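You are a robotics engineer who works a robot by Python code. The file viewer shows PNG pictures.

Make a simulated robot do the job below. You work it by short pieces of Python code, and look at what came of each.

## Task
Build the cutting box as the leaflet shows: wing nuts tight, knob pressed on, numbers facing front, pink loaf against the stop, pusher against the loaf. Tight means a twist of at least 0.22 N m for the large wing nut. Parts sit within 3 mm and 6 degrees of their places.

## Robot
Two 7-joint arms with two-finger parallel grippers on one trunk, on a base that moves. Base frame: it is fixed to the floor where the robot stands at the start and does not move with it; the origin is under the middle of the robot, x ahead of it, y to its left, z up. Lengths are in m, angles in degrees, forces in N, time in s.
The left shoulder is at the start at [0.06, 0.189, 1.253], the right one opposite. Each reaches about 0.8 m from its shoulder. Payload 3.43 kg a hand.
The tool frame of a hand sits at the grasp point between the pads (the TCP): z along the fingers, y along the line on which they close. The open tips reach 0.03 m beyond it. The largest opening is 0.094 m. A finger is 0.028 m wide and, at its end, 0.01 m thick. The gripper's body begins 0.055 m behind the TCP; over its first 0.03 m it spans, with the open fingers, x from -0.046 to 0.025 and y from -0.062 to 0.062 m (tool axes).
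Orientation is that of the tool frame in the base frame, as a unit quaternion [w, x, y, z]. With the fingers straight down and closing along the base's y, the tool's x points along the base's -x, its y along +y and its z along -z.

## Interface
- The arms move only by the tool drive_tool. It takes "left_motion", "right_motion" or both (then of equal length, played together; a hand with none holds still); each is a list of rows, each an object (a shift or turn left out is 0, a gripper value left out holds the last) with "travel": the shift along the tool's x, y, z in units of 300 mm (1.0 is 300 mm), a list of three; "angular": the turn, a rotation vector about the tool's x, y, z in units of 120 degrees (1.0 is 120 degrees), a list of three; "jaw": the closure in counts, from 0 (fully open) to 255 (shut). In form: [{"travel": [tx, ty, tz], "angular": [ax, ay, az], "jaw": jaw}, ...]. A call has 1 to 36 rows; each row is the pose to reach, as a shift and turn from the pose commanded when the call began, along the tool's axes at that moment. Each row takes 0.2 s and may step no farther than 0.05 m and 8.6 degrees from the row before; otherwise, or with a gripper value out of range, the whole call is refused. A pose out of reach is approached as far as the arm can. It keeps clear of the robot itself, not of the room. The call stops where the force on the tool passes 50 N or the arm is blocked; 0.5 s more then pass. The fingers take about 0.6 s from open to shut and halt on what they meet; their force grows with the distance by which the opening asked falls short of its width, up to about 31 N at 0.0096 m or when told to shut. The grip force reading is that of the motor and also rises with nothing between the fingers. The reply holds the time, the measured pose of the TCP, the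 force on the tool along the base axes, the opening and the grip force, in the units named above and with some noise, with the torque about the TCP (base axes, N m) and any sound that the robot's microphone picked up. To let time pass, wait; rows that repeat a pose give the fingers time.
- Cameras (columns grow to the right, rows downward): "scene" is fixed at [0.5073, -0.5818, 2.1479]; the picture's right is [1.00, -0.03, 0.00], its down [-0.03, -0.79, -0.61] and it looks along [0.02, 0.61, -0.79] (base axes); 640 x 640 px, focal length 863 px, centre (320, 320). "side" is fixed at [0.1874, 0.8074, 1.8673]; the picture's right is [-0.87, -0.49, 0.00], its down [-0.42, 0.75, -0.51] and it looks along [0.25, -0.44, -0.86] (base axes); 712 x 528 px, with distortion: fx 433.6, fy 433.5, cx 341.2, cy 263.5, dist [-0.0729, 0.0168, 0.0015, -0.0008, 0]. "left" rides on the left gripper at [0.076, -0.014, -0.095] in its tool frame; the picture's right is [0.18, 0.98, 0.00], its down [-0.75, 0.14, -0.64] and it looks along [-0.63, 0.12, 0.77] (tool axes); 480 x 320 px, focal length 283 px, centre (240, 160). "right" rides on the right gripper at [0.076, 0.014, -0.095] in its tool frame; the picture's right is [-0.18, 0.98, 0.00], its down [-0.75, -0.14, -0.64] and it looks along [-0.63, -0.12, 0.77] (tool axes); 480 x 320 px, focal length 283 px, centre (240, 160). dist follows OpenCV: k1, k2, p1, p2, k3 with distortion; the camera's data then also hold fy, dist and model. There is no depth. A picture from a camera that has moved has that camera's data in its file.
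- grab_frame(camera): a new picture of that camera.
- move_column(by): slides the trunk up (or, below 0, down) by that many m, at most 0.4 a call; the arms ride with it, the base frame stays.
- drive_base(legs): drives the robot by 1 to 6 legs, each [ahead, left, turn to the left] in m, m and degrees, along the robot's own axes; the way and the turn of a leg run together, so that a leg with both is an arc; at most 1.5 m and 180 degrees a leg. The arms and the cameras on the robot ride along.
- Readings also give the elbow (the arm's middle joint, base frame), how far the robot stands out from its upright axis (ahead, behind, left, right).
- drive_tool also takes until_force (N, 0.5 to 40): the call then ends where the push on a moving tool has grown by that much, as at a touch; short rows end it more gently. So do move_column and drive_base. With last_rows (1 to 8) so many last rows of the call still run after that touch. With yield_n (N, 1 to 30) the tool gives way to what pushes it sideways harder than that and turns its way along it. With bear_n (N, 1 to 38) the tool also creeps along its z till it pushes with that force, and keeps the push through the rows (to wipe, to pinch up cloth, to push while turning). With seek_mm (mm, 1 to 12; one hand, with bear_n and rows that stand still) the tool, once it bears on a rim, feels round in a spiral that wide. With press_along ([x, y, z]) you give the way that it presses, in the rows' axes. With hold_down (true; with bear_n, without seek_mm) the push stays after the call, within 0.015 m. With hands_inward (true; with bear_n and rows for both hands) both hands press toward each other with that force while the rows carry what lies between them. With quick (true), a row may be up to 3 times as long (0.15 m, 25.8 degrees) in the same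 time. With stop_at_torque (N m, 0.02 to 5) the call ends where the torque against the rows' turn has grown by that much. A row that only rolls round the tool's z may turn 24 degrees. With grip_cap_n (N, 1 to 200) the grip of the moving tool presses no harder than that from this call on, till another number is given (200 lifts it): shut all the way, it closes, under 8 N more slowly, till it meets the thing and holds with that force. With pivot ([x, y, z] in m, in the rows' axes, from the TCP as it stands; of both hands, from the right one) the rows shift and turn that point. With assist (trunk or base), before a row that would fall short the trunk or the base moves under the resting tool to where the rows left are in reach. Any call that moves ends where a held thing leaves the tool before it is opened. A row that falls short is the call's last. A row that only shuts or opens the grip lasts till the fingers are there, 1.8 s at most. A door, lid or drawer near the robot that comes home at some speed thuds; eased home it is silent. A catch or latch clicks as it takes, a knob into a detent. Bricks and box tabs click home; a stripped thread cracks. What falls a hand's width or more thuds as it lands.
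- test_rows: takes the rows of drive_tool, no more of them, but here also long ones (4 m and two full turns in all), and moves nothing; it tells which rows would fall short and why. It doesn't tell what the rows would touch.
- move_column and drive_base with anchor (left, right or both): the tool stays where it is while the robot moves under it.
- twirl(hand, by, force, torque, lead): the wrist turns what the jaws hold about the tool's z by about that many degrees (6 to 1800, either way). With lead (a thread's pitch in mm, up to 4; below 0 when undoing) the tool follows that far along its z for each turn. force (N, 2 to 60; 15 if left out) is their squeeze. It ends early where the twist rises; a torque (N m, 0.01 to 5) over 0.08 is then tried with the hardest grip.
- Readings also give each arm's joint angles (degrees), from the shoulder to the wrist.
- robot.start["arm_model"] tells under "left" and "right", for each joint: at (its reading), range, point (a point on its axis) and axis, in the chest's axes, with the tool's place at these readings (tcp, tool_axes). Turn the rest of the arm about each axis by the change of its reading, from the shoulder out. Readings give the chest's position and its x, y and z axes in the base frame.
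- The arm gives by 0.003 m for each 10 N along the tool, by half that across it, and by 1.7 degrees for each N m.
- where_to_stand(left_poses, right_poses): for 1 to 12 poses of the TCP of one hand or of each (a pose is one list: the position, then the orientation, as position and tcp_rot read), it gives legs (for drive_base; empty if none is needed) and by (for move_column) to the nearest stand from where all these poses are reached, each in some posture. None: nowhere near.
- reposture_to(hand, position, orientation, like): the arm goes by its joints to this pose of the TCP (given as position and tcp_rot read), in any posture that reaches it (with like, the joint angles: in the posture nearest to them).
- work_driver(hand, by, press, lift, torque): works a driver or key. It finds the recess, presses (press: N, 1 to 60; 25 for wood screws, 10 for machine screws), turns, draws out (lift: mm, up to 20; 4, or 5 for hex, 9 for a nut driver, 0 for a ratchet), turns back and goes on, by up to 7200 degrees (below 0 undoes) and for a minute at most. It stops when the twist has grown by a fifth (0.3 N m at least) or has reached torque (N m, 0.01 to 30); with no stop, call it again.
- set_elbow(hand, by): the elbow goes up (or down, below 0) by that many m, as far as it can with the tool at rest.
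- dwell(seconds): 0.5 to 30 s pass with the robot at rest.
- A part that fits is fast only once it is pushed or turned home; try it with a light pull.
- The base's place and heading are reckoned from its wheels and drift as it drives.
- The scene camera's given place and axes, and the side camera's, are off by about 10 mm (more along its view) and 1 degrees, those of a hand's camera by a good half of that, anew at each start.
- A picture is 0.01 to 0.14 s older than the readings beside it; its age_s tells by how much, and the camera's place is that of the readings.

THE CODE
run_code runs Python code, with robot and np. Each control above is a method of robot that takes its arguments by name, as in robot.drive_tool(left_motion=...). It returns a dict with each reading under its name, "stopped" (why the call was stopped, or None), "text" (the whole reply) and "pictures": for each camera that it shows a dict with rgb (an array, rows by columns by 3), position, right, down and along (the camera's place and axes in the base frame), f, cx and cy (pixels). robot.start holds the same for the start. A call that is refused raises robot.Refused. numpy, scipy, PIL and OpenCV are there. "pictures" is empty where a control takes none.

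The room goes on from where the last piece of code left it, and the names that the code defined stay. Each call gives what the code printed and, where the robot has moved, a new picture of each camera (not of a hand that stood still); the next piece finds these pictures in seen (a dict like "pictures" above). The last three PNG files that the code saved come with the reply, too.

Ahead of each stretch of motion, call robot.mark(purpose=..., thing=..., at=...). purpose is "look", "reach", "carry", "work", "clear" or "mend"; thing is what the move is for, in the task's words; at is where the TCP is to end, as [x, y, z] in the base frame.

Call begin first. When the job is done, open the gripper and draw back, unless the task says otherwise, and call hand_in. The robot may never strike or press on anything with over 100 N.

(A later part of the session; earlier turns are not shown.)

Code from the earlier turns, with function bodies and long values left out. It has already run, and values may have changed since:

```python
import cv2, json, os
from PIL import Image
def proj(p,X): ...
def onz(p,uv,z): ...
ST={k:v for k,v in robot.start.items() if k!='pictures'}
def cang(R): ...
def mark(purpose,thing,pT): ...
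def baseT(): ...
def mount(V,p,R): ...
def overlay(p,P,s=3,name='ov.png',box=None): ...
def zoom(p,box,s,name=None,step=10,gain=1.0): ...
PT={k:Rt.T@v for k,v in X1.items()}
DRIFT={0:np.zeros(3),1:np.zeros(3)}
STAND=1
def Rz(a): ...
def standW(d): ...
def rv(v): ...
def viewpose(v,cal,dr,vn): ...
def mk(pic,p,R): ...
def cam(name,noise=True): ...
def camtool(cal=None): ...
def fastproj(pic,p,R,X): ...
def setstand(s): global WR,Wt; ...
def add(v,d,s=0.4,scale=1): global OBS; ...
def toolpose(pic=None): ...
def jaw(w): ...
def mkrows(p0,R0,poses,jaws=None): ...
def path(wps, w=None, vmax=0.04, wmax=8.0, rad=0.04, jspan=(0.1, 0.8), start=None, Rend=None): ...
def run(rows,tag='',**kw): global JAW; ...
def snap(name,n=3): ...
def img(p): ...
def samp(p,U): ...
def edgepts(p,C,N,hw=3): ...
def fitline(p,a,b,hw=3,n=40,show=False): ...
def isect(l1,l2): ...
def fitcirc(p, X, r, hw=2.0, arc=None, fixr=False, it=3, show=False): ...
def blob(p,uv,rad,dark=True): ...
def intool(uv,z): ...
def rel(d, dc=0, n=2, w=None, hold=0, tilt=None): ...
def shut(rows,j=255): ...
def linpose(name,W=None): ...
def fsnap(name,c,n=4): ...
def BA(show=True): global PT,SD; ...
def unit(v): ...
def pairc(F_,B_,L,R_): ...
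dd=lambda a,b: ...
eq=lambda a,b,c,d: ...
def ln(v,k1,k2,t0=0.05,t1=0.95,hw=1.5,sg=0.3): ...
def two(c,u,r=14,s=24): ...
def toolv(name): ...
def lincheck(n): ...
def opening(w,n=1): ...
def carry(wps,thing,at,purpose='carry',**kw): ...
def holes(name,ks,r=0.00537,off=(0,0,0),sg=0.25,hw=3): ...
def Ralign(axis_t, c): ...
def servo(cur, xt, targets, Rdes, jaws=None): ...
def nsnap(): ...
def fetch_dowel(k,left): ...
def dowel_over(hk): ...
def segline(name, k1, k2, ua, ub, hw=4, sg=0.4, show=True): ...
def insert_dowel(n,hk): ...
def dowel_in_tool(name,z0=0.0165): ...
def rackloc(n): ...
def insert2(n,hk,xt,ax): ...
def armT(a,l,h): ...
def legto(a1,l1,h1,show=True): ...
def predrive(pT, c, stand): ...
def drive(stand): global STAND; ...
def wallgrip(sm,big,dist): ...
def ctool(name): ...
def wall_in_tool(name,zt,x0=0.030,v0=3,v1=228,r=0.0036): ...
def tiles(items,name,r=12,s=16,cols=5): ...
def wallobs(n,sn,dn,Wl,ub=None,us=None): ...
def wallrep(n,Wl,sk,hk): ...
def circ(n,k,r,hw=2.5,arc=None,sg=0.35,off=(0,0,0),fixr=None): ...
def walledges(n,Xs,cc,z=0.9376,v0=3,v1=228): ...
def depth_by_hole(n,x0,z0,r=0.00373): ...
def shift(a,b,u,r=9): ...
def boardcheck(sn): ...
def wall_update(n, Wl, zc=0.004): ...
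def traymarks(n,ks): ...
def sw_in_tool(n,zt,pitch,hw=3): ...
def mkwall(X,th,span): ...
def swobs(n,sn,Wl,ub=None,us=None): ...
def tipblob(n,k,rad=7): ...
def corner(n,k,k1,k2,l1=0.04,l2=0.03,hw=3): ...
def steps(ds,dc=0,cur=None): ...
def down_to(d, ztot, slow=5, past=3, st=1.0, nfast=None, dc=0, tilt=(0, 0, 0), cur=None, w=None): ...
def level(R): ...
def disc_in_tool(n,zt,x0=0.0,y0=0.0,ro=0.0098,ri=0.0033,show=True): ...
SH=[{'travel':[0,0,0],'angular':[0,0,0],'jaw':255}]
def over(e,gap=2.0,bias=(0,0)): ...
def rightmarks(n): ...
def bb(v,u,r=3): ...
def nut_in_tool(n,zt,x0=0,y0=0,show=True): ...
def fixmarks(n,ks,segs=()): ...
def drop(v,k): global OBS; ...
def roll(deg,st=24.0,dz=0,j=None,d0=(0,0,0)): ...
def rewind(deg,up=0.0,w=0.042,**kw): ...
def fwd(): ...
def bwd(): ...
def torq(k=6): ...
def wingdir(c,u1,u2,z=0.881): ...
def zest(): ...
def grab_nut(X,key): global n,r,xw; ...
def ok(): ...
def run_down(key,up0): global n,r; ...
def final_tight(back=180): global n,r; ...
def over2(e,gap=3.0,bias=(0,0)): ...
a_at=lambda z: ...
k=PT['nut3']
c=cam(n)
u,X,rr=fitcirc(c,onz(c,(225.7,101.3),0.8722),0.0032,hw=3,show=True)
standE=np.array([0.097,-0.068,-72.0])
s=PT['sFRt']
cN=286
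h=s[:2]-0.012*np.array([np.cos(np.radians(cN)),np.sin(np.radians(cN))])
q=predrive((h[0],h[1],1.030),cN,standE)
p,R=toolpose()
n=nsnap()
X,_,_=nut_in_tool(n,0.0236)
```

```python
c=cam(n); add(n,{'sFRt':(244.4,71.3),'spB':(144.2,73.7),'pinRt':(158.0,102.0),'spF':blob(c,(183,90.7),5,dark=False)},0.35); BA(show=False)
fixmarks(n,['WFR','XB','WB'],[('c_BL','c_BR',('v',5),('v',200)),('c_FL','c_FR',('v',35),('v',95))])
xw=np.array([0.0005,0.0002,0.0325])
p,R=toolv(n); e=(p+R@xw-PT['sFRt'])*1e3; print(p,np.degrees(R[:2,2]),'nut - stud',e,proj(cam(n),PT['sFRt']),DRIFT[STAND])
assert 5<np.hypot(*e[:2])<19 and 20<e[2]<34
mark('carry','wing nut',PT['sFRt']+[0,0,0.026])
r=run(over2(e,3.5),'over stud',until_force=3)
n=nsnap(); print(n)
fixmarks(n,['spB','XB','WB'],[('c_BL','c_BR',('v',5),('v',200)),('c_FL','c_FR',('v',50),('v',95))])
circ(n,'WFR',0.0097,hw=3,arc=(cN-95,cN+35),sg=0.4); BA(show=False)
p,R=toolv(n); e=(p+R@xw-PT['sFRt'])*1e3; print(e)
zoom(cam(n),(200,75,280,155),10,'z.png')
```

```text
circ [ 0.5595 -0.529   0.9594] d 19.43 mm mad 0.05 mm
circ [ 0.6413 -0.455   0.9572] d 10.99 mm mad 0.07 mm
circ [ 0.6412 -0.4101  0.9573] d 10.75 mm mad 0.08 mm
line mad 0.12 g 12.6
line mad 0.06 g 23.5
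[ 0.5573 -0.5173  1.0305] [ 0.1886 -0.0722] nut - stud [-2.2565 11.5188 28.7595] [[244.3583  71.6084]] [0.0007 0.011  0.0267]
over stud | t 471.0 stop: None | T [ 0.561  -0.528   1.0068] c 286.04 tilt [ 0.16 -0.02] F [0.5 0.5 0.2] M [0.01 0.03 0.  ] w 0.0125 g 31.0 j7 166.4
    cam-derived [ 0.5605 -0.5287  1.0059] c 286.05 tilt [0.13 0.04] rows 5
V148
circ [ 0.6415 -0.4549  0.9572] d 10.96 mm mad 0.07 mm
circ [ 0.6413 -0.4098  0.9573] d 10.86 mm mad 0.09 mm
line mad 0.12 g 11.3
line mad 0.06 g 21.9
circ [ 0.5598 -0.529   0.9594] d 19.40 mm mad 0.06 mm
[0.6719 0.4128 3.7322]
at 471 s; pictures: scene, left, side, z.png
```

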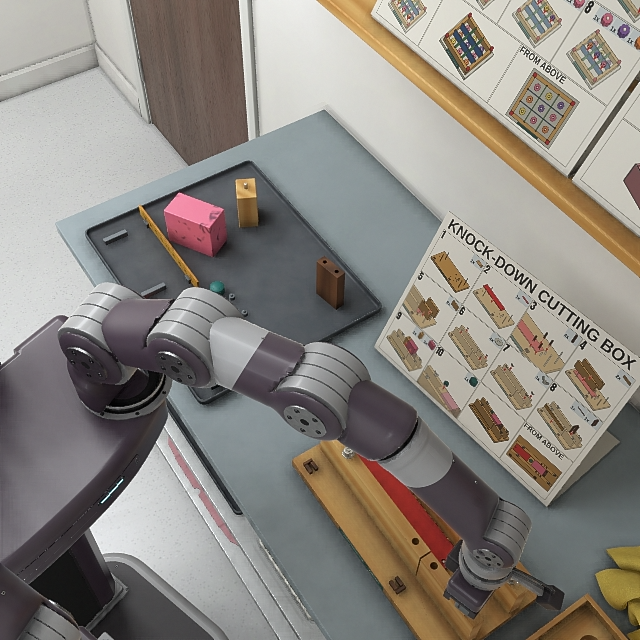

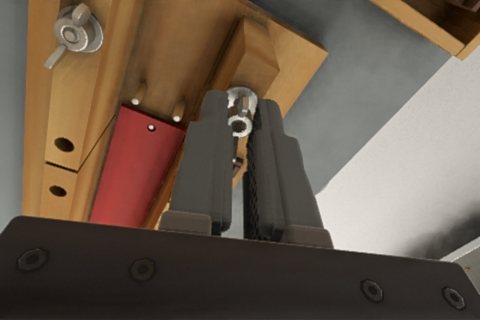

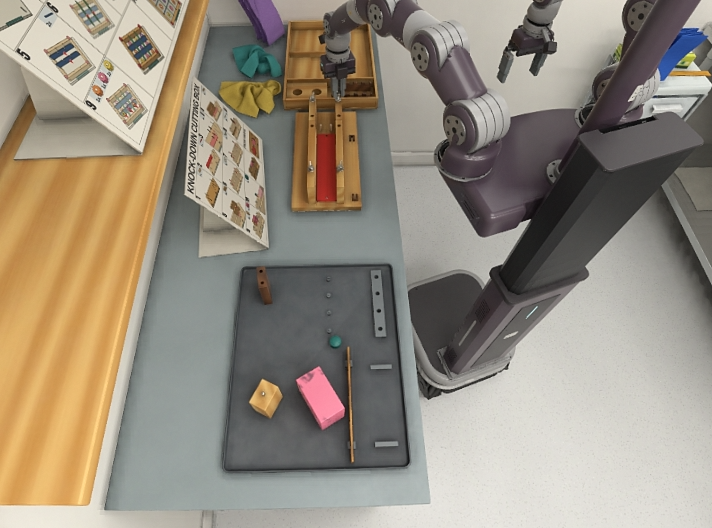

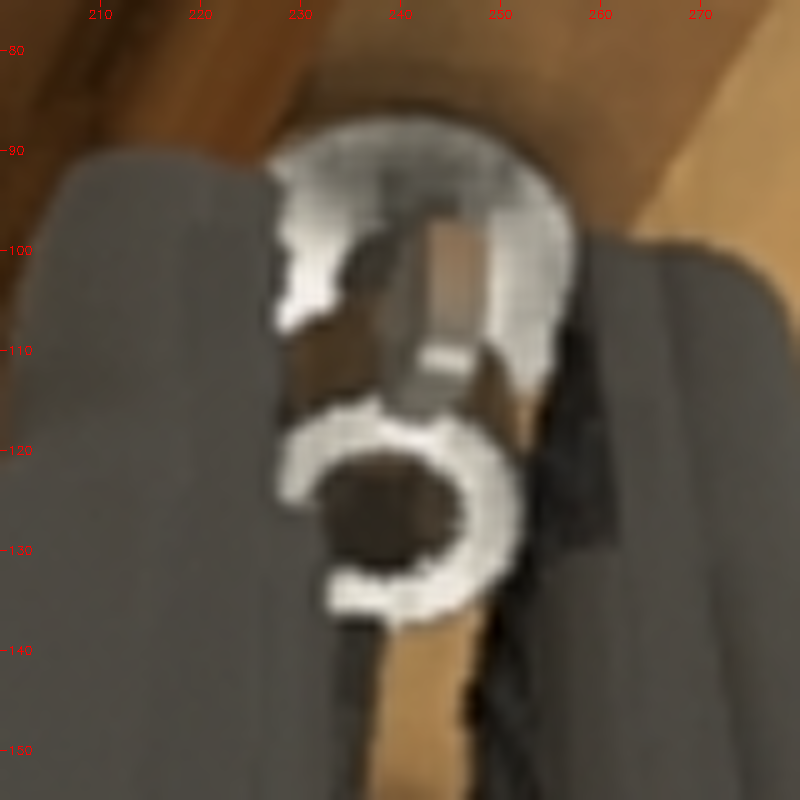

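```python
r=run(steps([(-0.65,-0.5,-z) for z in [1.5,3,4.4,5.8,7.2,8.6,10,11.2,12.4]]),'nut on stud',until_force=4)
n=nsnap(); print(n); p,R=toolpose(); dz=zest()-xw[2]-PT['sFRt'][2]; print('nut base',(p+R@xw-PT['sFRt'])*1e3,dz)
zoom(cam(n),(200,75,280,155),10,'z0.png')
if r['stopped'] and -0.0078<dz<-0.005: run_down('sFRt',1.2)
```

```text
nut on stud | t 473.1 stop: stopped in row 8 (left hand): the force on the tool changed by as much as was asked; the commanded pose now lies on the row's line, as far along as the tool got | T [ 0.5585 -0.5276  0.9976] c 286.06 tilt [0.09 0.07] F [0.4 1.8 0.1] M [ 0.02  0.03 -0.03] w 0.0125 g 30.8 j7 166.5
    ["stopped in row 8 (left hand): the force on the tool changed by as much as was asked; the commanded pose now lies on the row's line, as far along as the tool got"]
    cam-derived [ 0.5582 -0.5283  0.9945] c 286.08 tilt [ 0.05 -0.01] rows 9
V149
nut base [-1.4795  0.6101 -7.2734] -0.006405269310692963
turn | t 476.4 stop: None | T [ 0.5596 -0.5278  0.9964] c 310.91 tilt [-0.07 -0.09] F [0.5 2.3 5.2] M [ 0.03 -0.01  0.02] w 0.0125 g 30.6 j7 -168.8
    cam-derived [ 0.5579 -0.5298  0.9953] c 310.95 tilt [-0.03 -0.01] rows 14
rewind | t 481.4 stop: None | T [ 0.5589 -0.5289  0.9957] c 289.10 tilt [ 0.48 -0.04] F [ 2.8 -0.7 -0.6] M [-0.   -0.01  0.06] w 0.0116 g 30.7 j7 170.0
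    cam-derived [ 0.5579 -0.5298  0.9953] c 289.17 tilt [ 0.38 -0.06] rows 17
turn | t 484.9 stop: None | T [ 0.56   -0.5297  0.9941] c 310.66 tilt [ 0.25 -0.06] F [2.1 0.5 1.8] M [ 0.04 -0.05  0.04] w 0.0116 g 30.8 j7 -168.7
    cam-derived [ 0.5597 -0.5303  0.9934] c 310.54 tilt [ 0.25 -0.08] rows 15
rewind | t 489.4 stop: None | T [ 0.5601 -0.5306  0.9937] c 288.48 tilt [ 0.15 -0.18] F [ 1.9 -0.8 -0.1] M [-0.02 -0.02  0.04] w 0.0115 g 31.3 j7 168.9
    cam-derived [ 0.5613 -0.5317  0.9922] c 288.40 tilt [ 0.18 -0.27] rows 17
turn | t 492.8 stop: None | T [ 0.5593 -0.5294  0.9931] c 311.02 tilt [ 0.19 -0.31] F [ 3.3 -1.9 -0.9] M [ 0.01 -0.02  0.03] w 0.0116 g 31.0 j7 -168.4
    cam-derived [ 0.56   -0.53    0.9915] c 311.20 tilt [ 0.15 -0.28] rows 15
rewind | t 498.4 stop: None | T [ 0.5608 -0.5282  0.9923] c 289.14 tilt [0.01 0.16] F [2.1 3.9 0.8] M [ 0.04 -0.   -0.03] w 0.0116 g 30.7 j7 169.6
    cam-derived [ 0.5594 -0.5305  0.9919] c 289.20 tilt [-0.18  0.21] rows 17
turn | t 501.9 stop: None | T [ 0.5571 -0.5283  0.9904] c 310.68 tilt [0.14 0.18] F [-1.1  2.5  0.2] M [-0.02 -0.08  0.02] w 0.0116 g 31.2 j7 -168.5
    cam-derived [ 0.5586 -0.5296  0.9902] c 310.69 tilt [0.12 0.09] rows 15
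at 502 s; pictures: scene, left, side, z0.png, z.png
```

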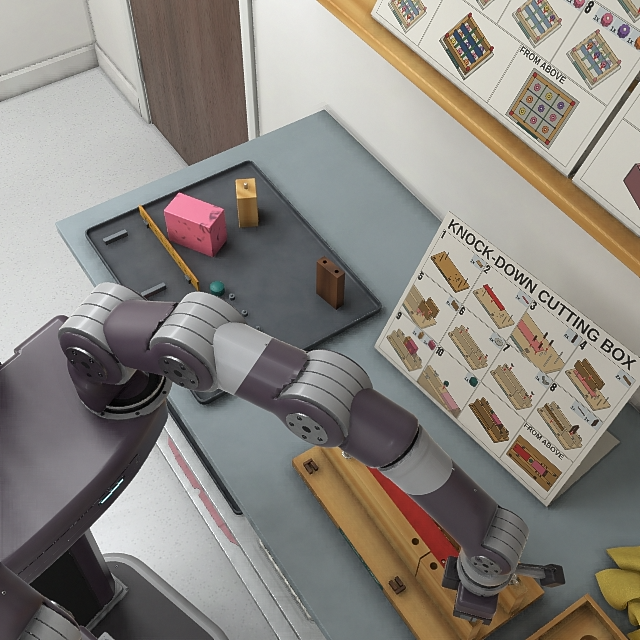

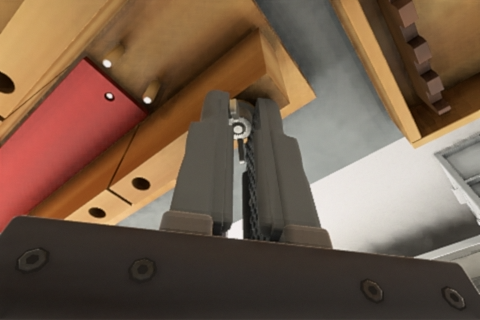

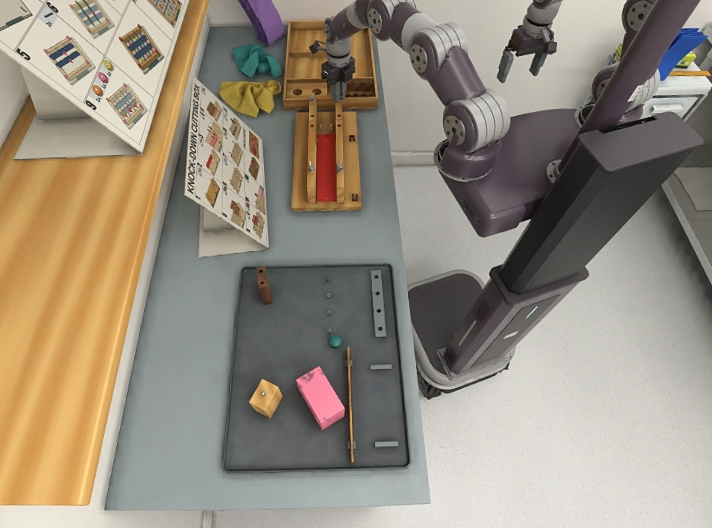

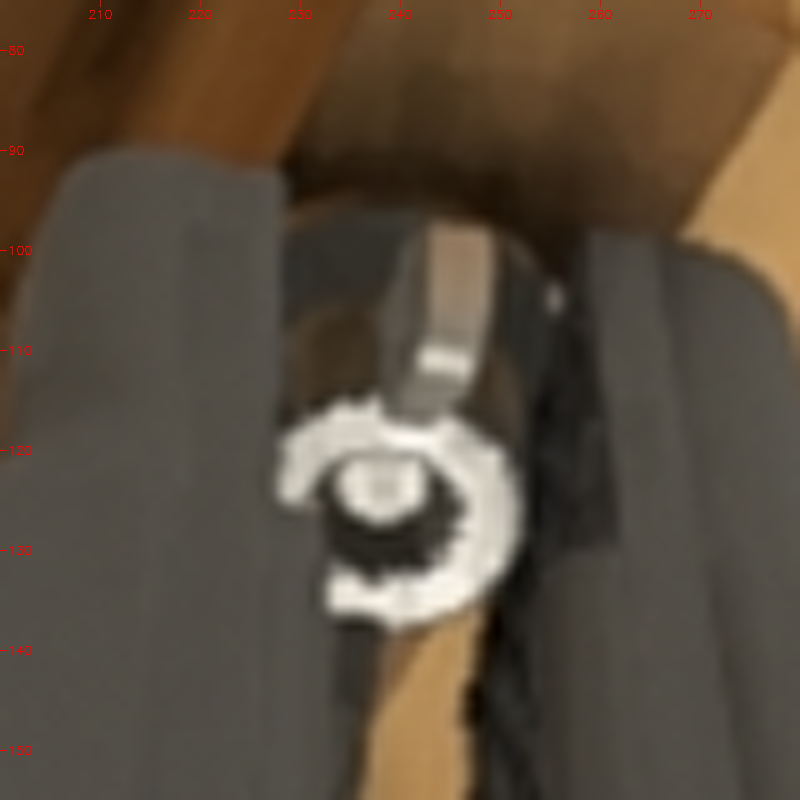

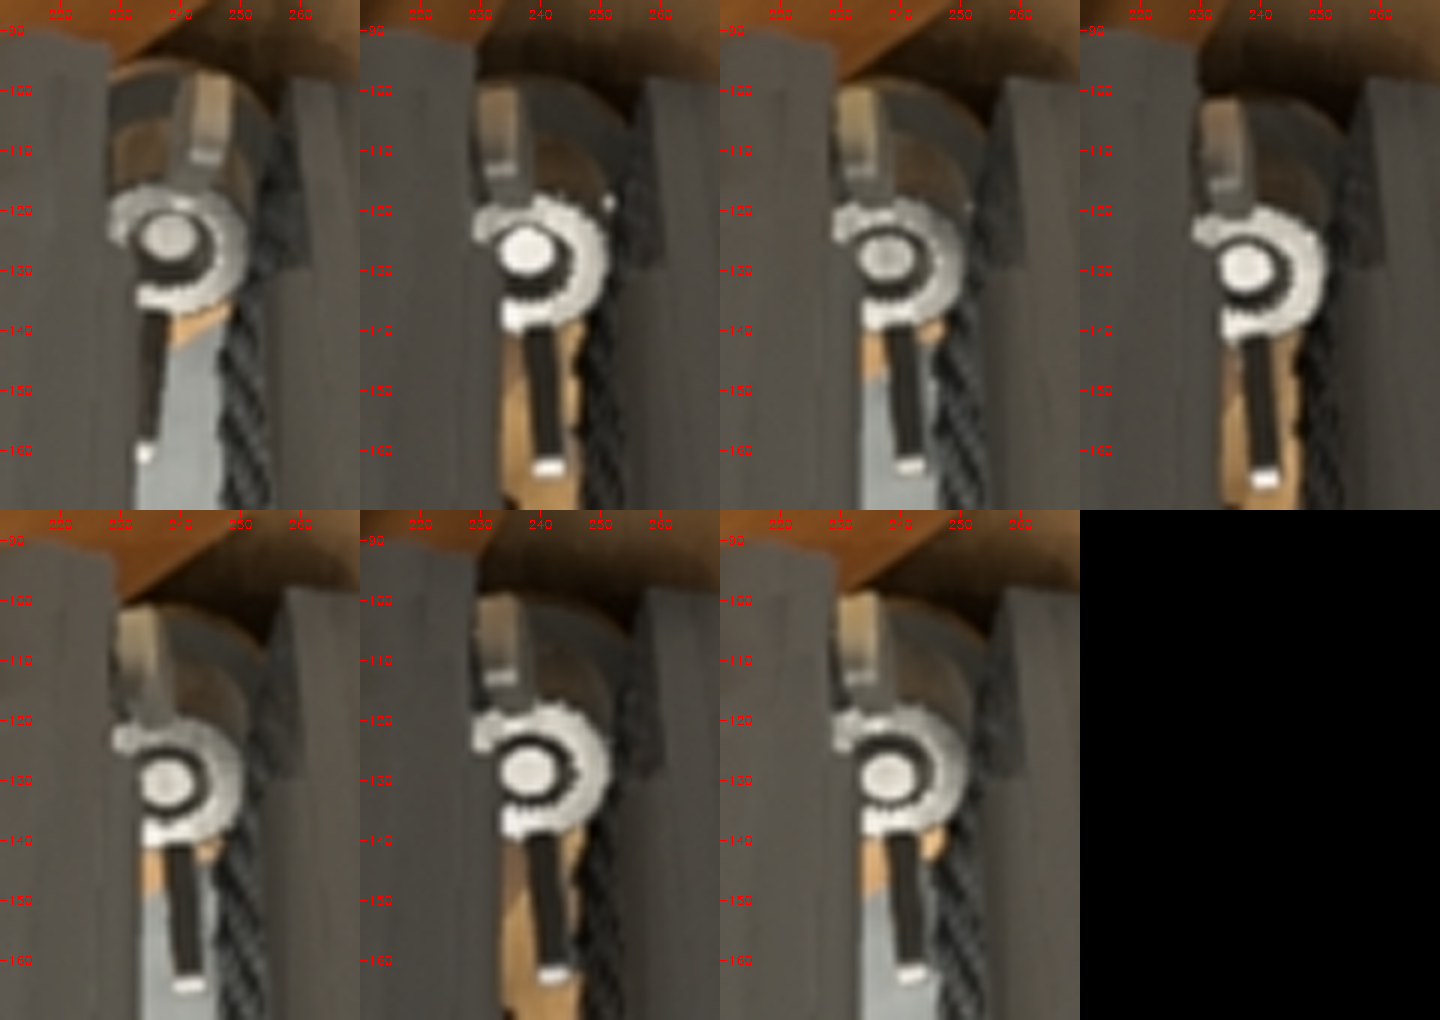

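```python
r=rewind(180,up=1.8); j0=ST['left_joint angles'][6]
ang=[14,28]+list(np.arange(32,177,4.0))[:34]
r=run([{'travel':[0,0,0],'angular':[0,0,a/120]} for a in ang],'tighten',stop_at_torque=0.36)
print('turned',j0-ST['left_joint angles'][6],r['stopped'],[k for k in r if 'sound' in k]); n=nsnap(); zoom(cam(n),(200,75,280,175),8,'z.png')
```

```text
rewind | t 505.0 stop: None | T [ 0.5602 -0.5289  0.9954] c 130.79 tilt [0.16 0.02] F [ 2.2  0.2 -0.4] M [ 0.15 -0.15  0.02] w 0.0116 g 31.5 j7 11.4
    cam-derived [ 0.5581 -0.5305  0.9925] c 130.81 tilt [ 0.19 -0.08] rows 10
tighten | t 510.0 stop: stopped in row 15 (left hand): the torque grew by the amount asked; the commanded pose is now the measured one | T [ 0.5606 -0.529   0.9953] c 55.72 tilt [0.17 0.28] F [0.3 1.8 0.5] M [0.06 0.08 0.06] w 0.0116 g 30.5 j7 -63.6
    ['stopped in row 15 (left hand): the torque grew by the amount asked; the commanded pose is now the measured one']
    cam-derived [ 0.558  -0.5302  0.9936] c 55.80 tilt [0.31 0.24] rows 36
turned 75.0 stopped in row 15 (left hand): the torque grew by the amount asked; the commanded pose is now the measured one []
at 510 s; pictures: scene, left, side, z.png
```

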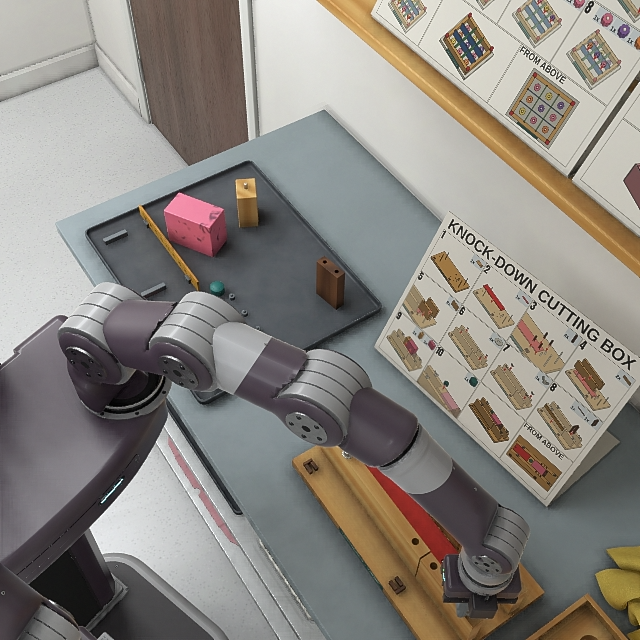

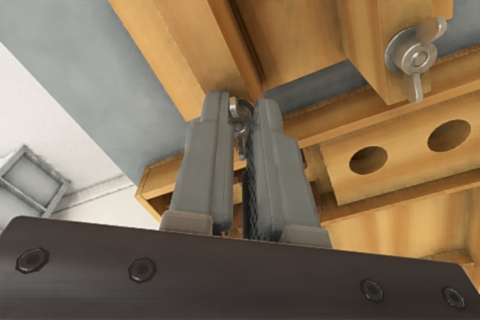

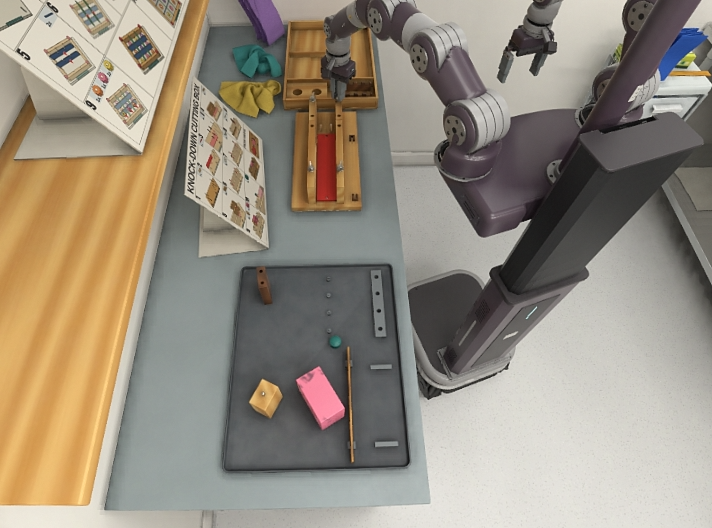

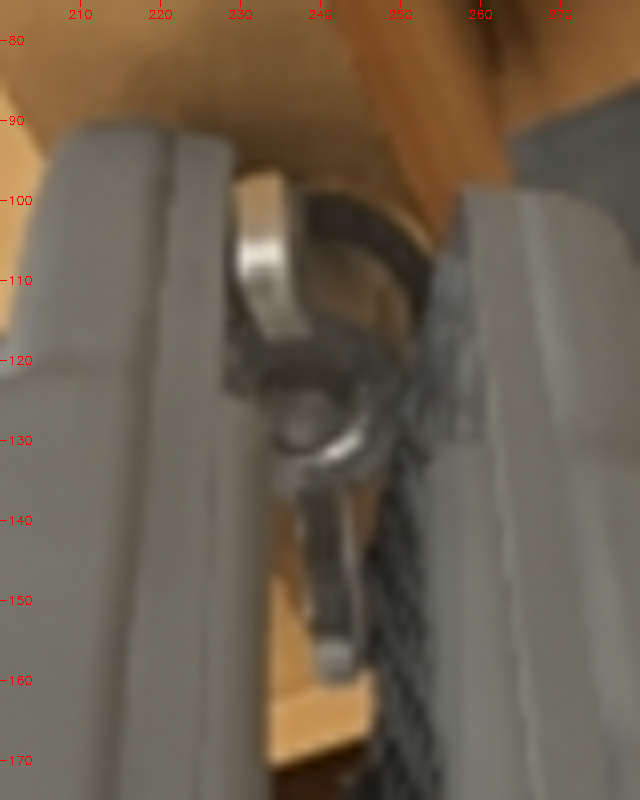

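```python
p,R=toolpose(); mark('clear','wing nut',np.array([p[0],p[1],1.04]))
run(opening(0.028),'open'); n=nsnap(); p,R=toolpose()
sc=(PT['stop1']+PT['stop2'])/2; d=PT['stop1']-PT['stop2']; cS=np.degrees(np.arctan2(d[1],d[0])); print(sc,cS,np.linalg.norm(d))
r=carry([(p[0],p[1]+0.002,1.04,None),(sc[0]-0.05,sc[1]-0.06,1.04,cS),(sc[0],sc[1],1.008,cS)],'stop',np.array([sc[0],sc[1],0.953]),purpose='reach',rad=0.035,w=0.038,jspan=(0.3,0.8))
n=nsnap(); print(n)
Image.fromarray(cv2.resize(cam(n)['rgb'],None,fx=3,fy=3,interpolation=cv2.INTER_CUBIC)).save('v.png')
```

```text
open | t 511.3 stop: None | T [ 0.5591 -0.5288  0.9929] c 55.72 tilt [0.06 0.25] F [-0.3  0.7  0.4] M [0.   0.01 0.01] w 0.0278 g 0.0 j7 -63.6
    cam-derived [ 0.5569 -0.5282  0.9917] c 55.77 tilt [0.09 0.33] rows 1
[0.7527 0.1053 0.9584] 99.72164101052911 0.03174407204346523
reach stop | t 516.5 stop: None | T [0.754  0.1052 1.0095] c 99.90 tilt [ 0.13 -0.19] F [-0.8 -0.4 -0.7] M [-0.01 -0.04  0.02] w 0.038 g 0.0 j7 -100.4
    cam-derived [0.7528 0.1045 1.008 ] c 99.98 tilt [ 0.16 -0.16] rows 21
V159
at 517 s; pictures: scene, left, side, v.png
```

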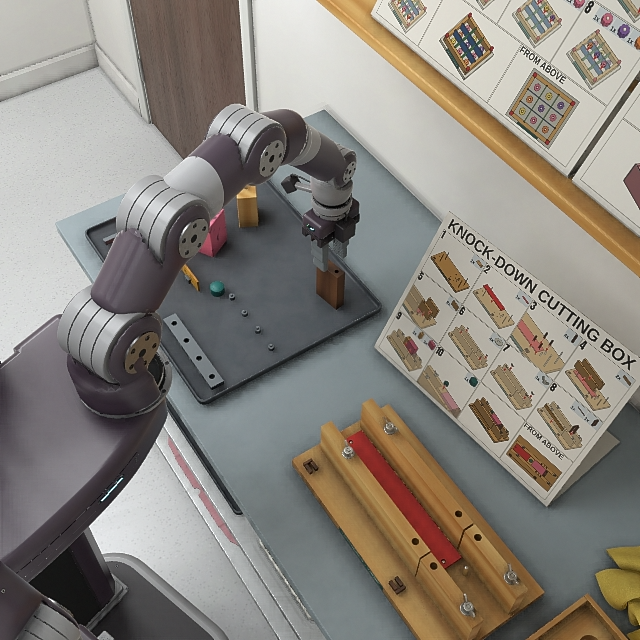

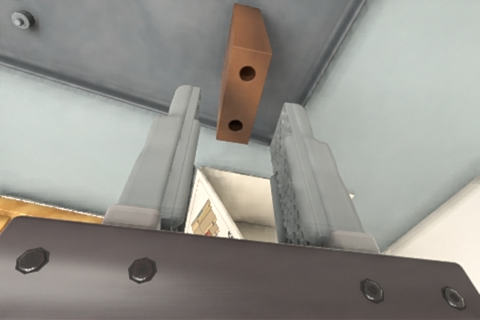

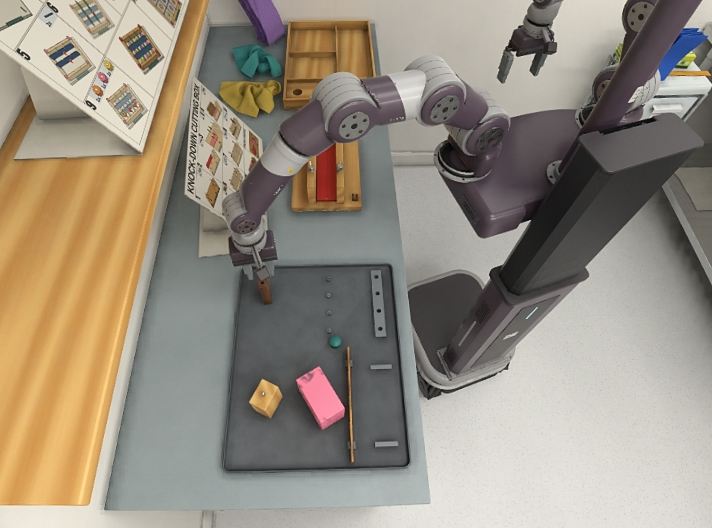

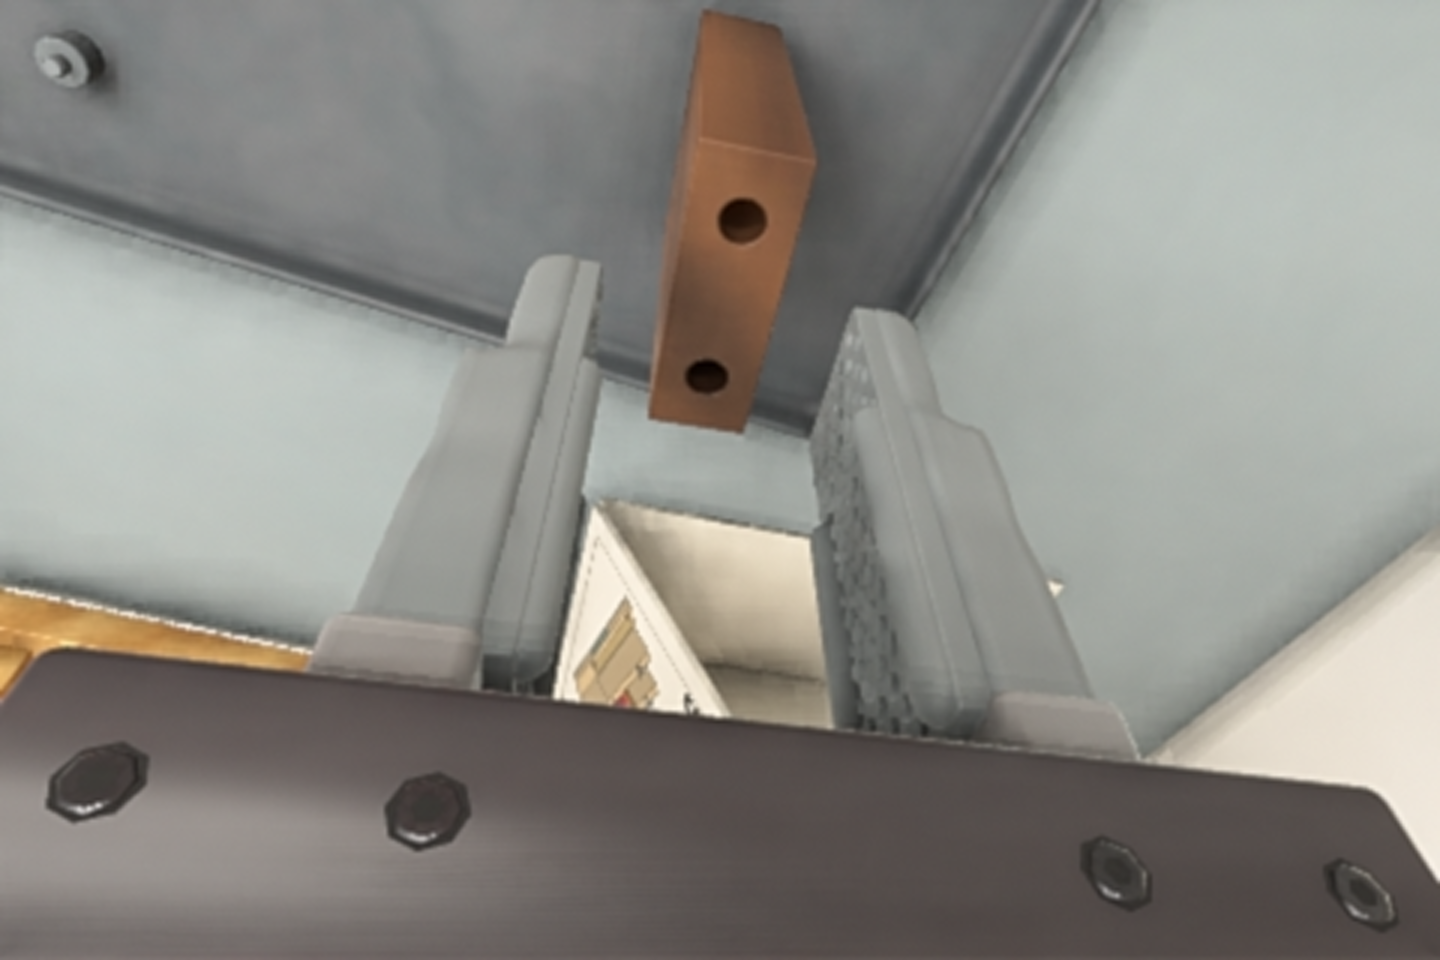

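```python
circ(n,'stop1',0.0041,hw=4,sg=0.3); circ(n,'stop2',0.0041,hw=4,sg=0.3); BA(show=False)
p,R=toolv(n); sc=(PT['stop1']+PT['stop2'])/2; d=PT['stop1']-PT['stop2']; cS=np.degrees(np.arctan2(d[1],d[0])); print(sc,cS,np.linalg.norm(d),R.T@(sc-p))
mark('reach','stop',np.array([sc[0],sc[1],0.955]))
r=run(down_to((sc-p)[:2]*1e3,(p[2]-0.955)*1e3,slow=0,past=0,dc=cS-cang(R),tilt=level(R)),'down',until_force=5)
n=nsnap(); print(n); circ(n,'stop1',0.0041,hw=5,sg=0.3); BA(show=False); p,R=toolv(n); print(p,np.degrees(R[:2,2]),R.T@(PT['stop1']-p),R.T@(sc-p))
Image.fromarray(cv2.resize(cam(n)['rgb'],None,fx=3,fy=3,interpolation=cv2.INTER_CUBIC)).save('v.png')
```

```text
circ [0.7521 0.1204 0.9582] d 8.16 mm mad 0.05 mm
circ [0.7573 0.0889 0.9585] d 7.99 mm mad 0.07 mm
[0.7528 0.1052 0.9584] 99.50594623829944 0.031789614222360436 [0.0001 0.0017 0.0494]
down | t 519.2 stop: None | T [0.7538 0.1059 0.9558] c 99.47 tilt [ 0.1  -0.35] F [-0.  -0.2  0.4] M [ 0.02  0.03 -0.03] w 0.038 g 0.0 j7 -101.0
    cam-derived [0.7538 0.1043 0.9535] c 99.48 tilt [-0.01 -0.29] rows 11
V160
circ [0.7513 0.1206 0.9582] d 8.13 mm mad 0.04 mm
[0.7528 0.1044 0.9533] [-0.0207 -0.2905] [ 0.0167  0.0001 -0.0051] [ 0.0008  0.0001 -0.0051]
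at 519 s; pictures: scene, left, side, v.png
```

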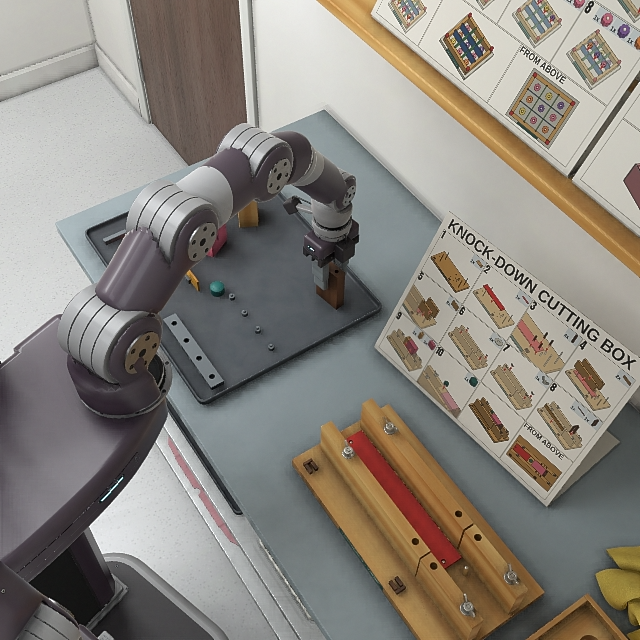

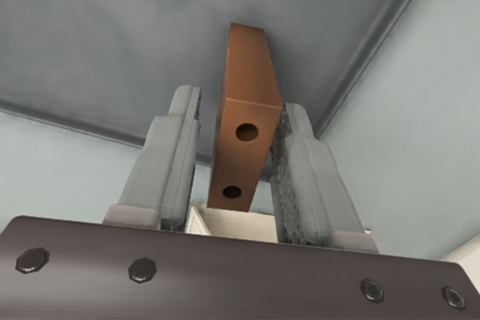

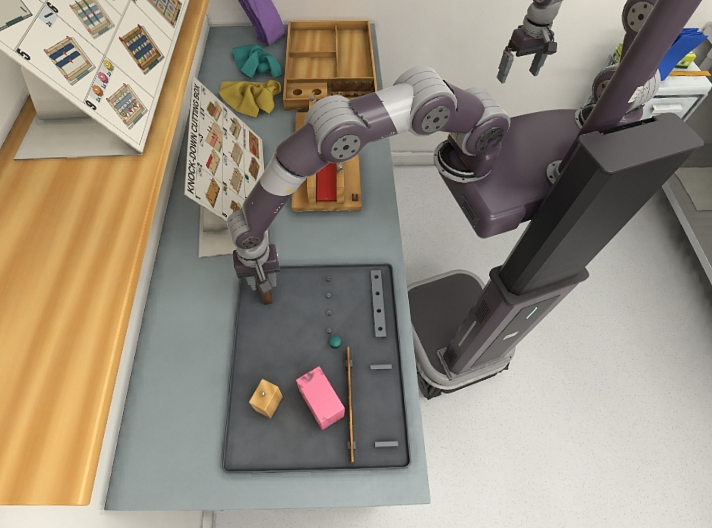

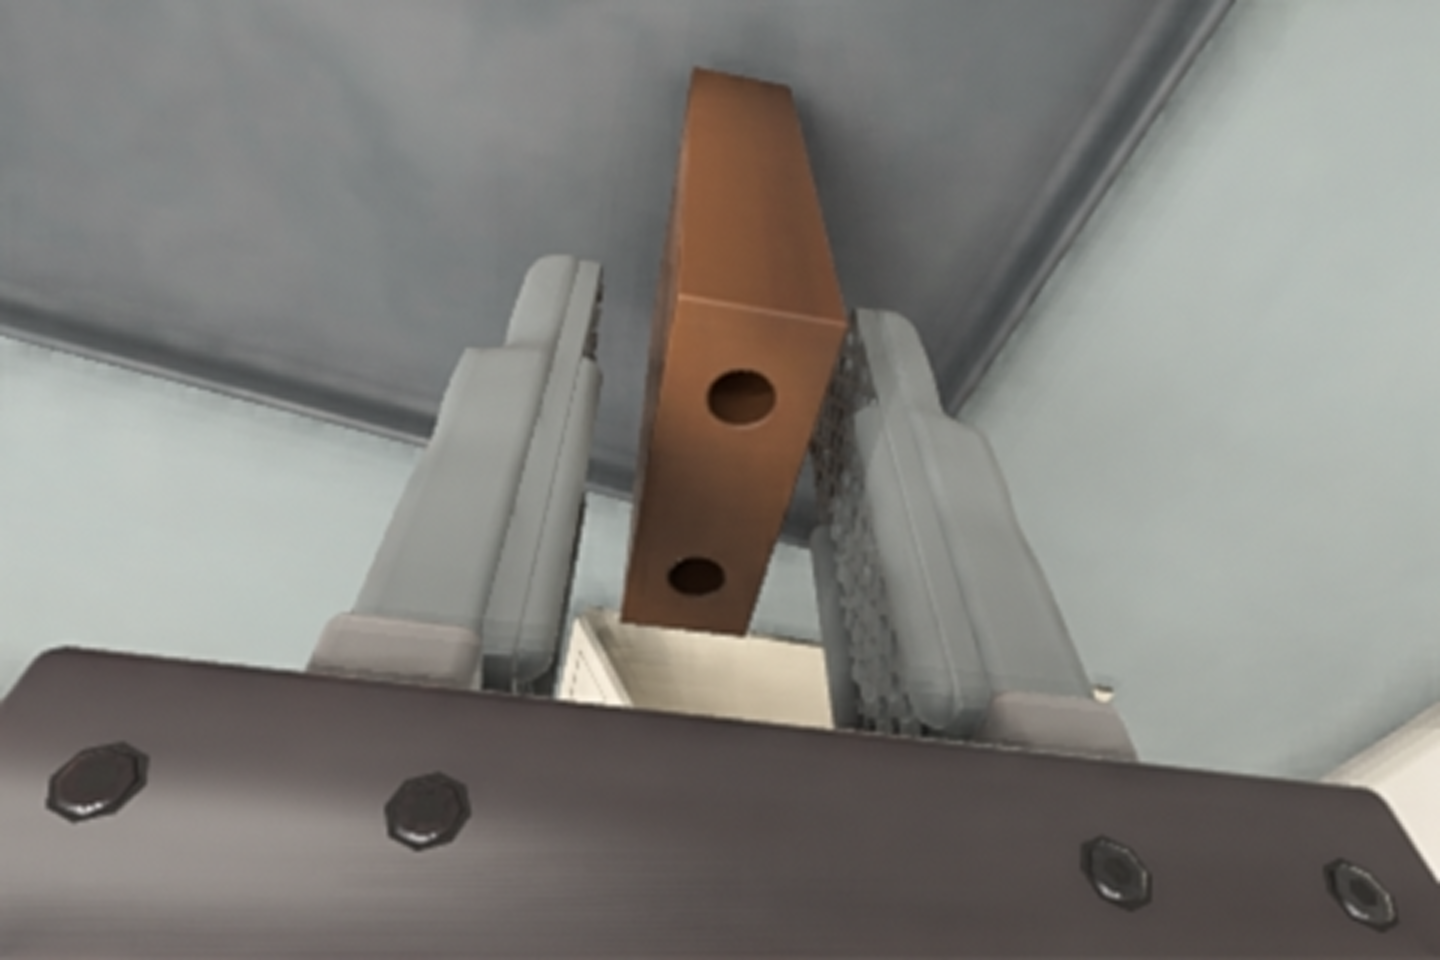

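```python
nS0=n; pS,RS=toolv(n)
r=run(SH,'grip stop'); n=nsnap(); nS1=n
pc=(PT['spF']+PT['spB'])/2; print(PT['spF'],PT['spB'])
p,R=toolpose()
r=carry([(p[0],p[1],1.095,None),(pc[0],pc[1]+0.03,1.095,180),(pc[0],pc[1],1.060,180)],'stop',np.array([pc[0],pc[1],0.972]),rad=0.04)
n=nsnap(); print(n)
Image.fromarray(cv2.resize(cam(n)['rgb'],None,fx=3,fy=3,interpolation=cv2.INTER_CUBIC)).save('v.png')
Image.fromarray(np.hstack([zoom(cam(v),(205,10,295,150),7) for v in(nS0,nS1,n)])).save('z.png')
```

```text
grip stop | t 519.8 stop: None | T [0.7531 0.1062 0.9556] c 99.50 tilt [-0.06 -0.32] F [0.2 0.6 1.5] M [ 0.04 -0.05  0.  ] w 0.0238 g 31.5 j7 -101.0
    cam-derived [0.753  0.1046 0.9533] c 99.51 tilt [-0.06 -0.29] rows 1
[ 0.5839 -0.4703  0.9069] [ 0.6159 -0.4704  0.907 ]
carry stop | t 524.9 stop: None | T [ 0.6011 -0.4691  1.0587] c 179.76 tilt [-0.05  0.25] F [ 0.3  0.2 -1.4] M [ 0.02 -0.03  0.  ] w 0.0238 g 31.6 j7 52.8
    cam-derived [ 0.5984 -0.4689  1.0572] c 179.95 tilt [-0.2   0.32] rows 21
V162
at 525 s; pictures: scene, left, side, v.png, z.png
```

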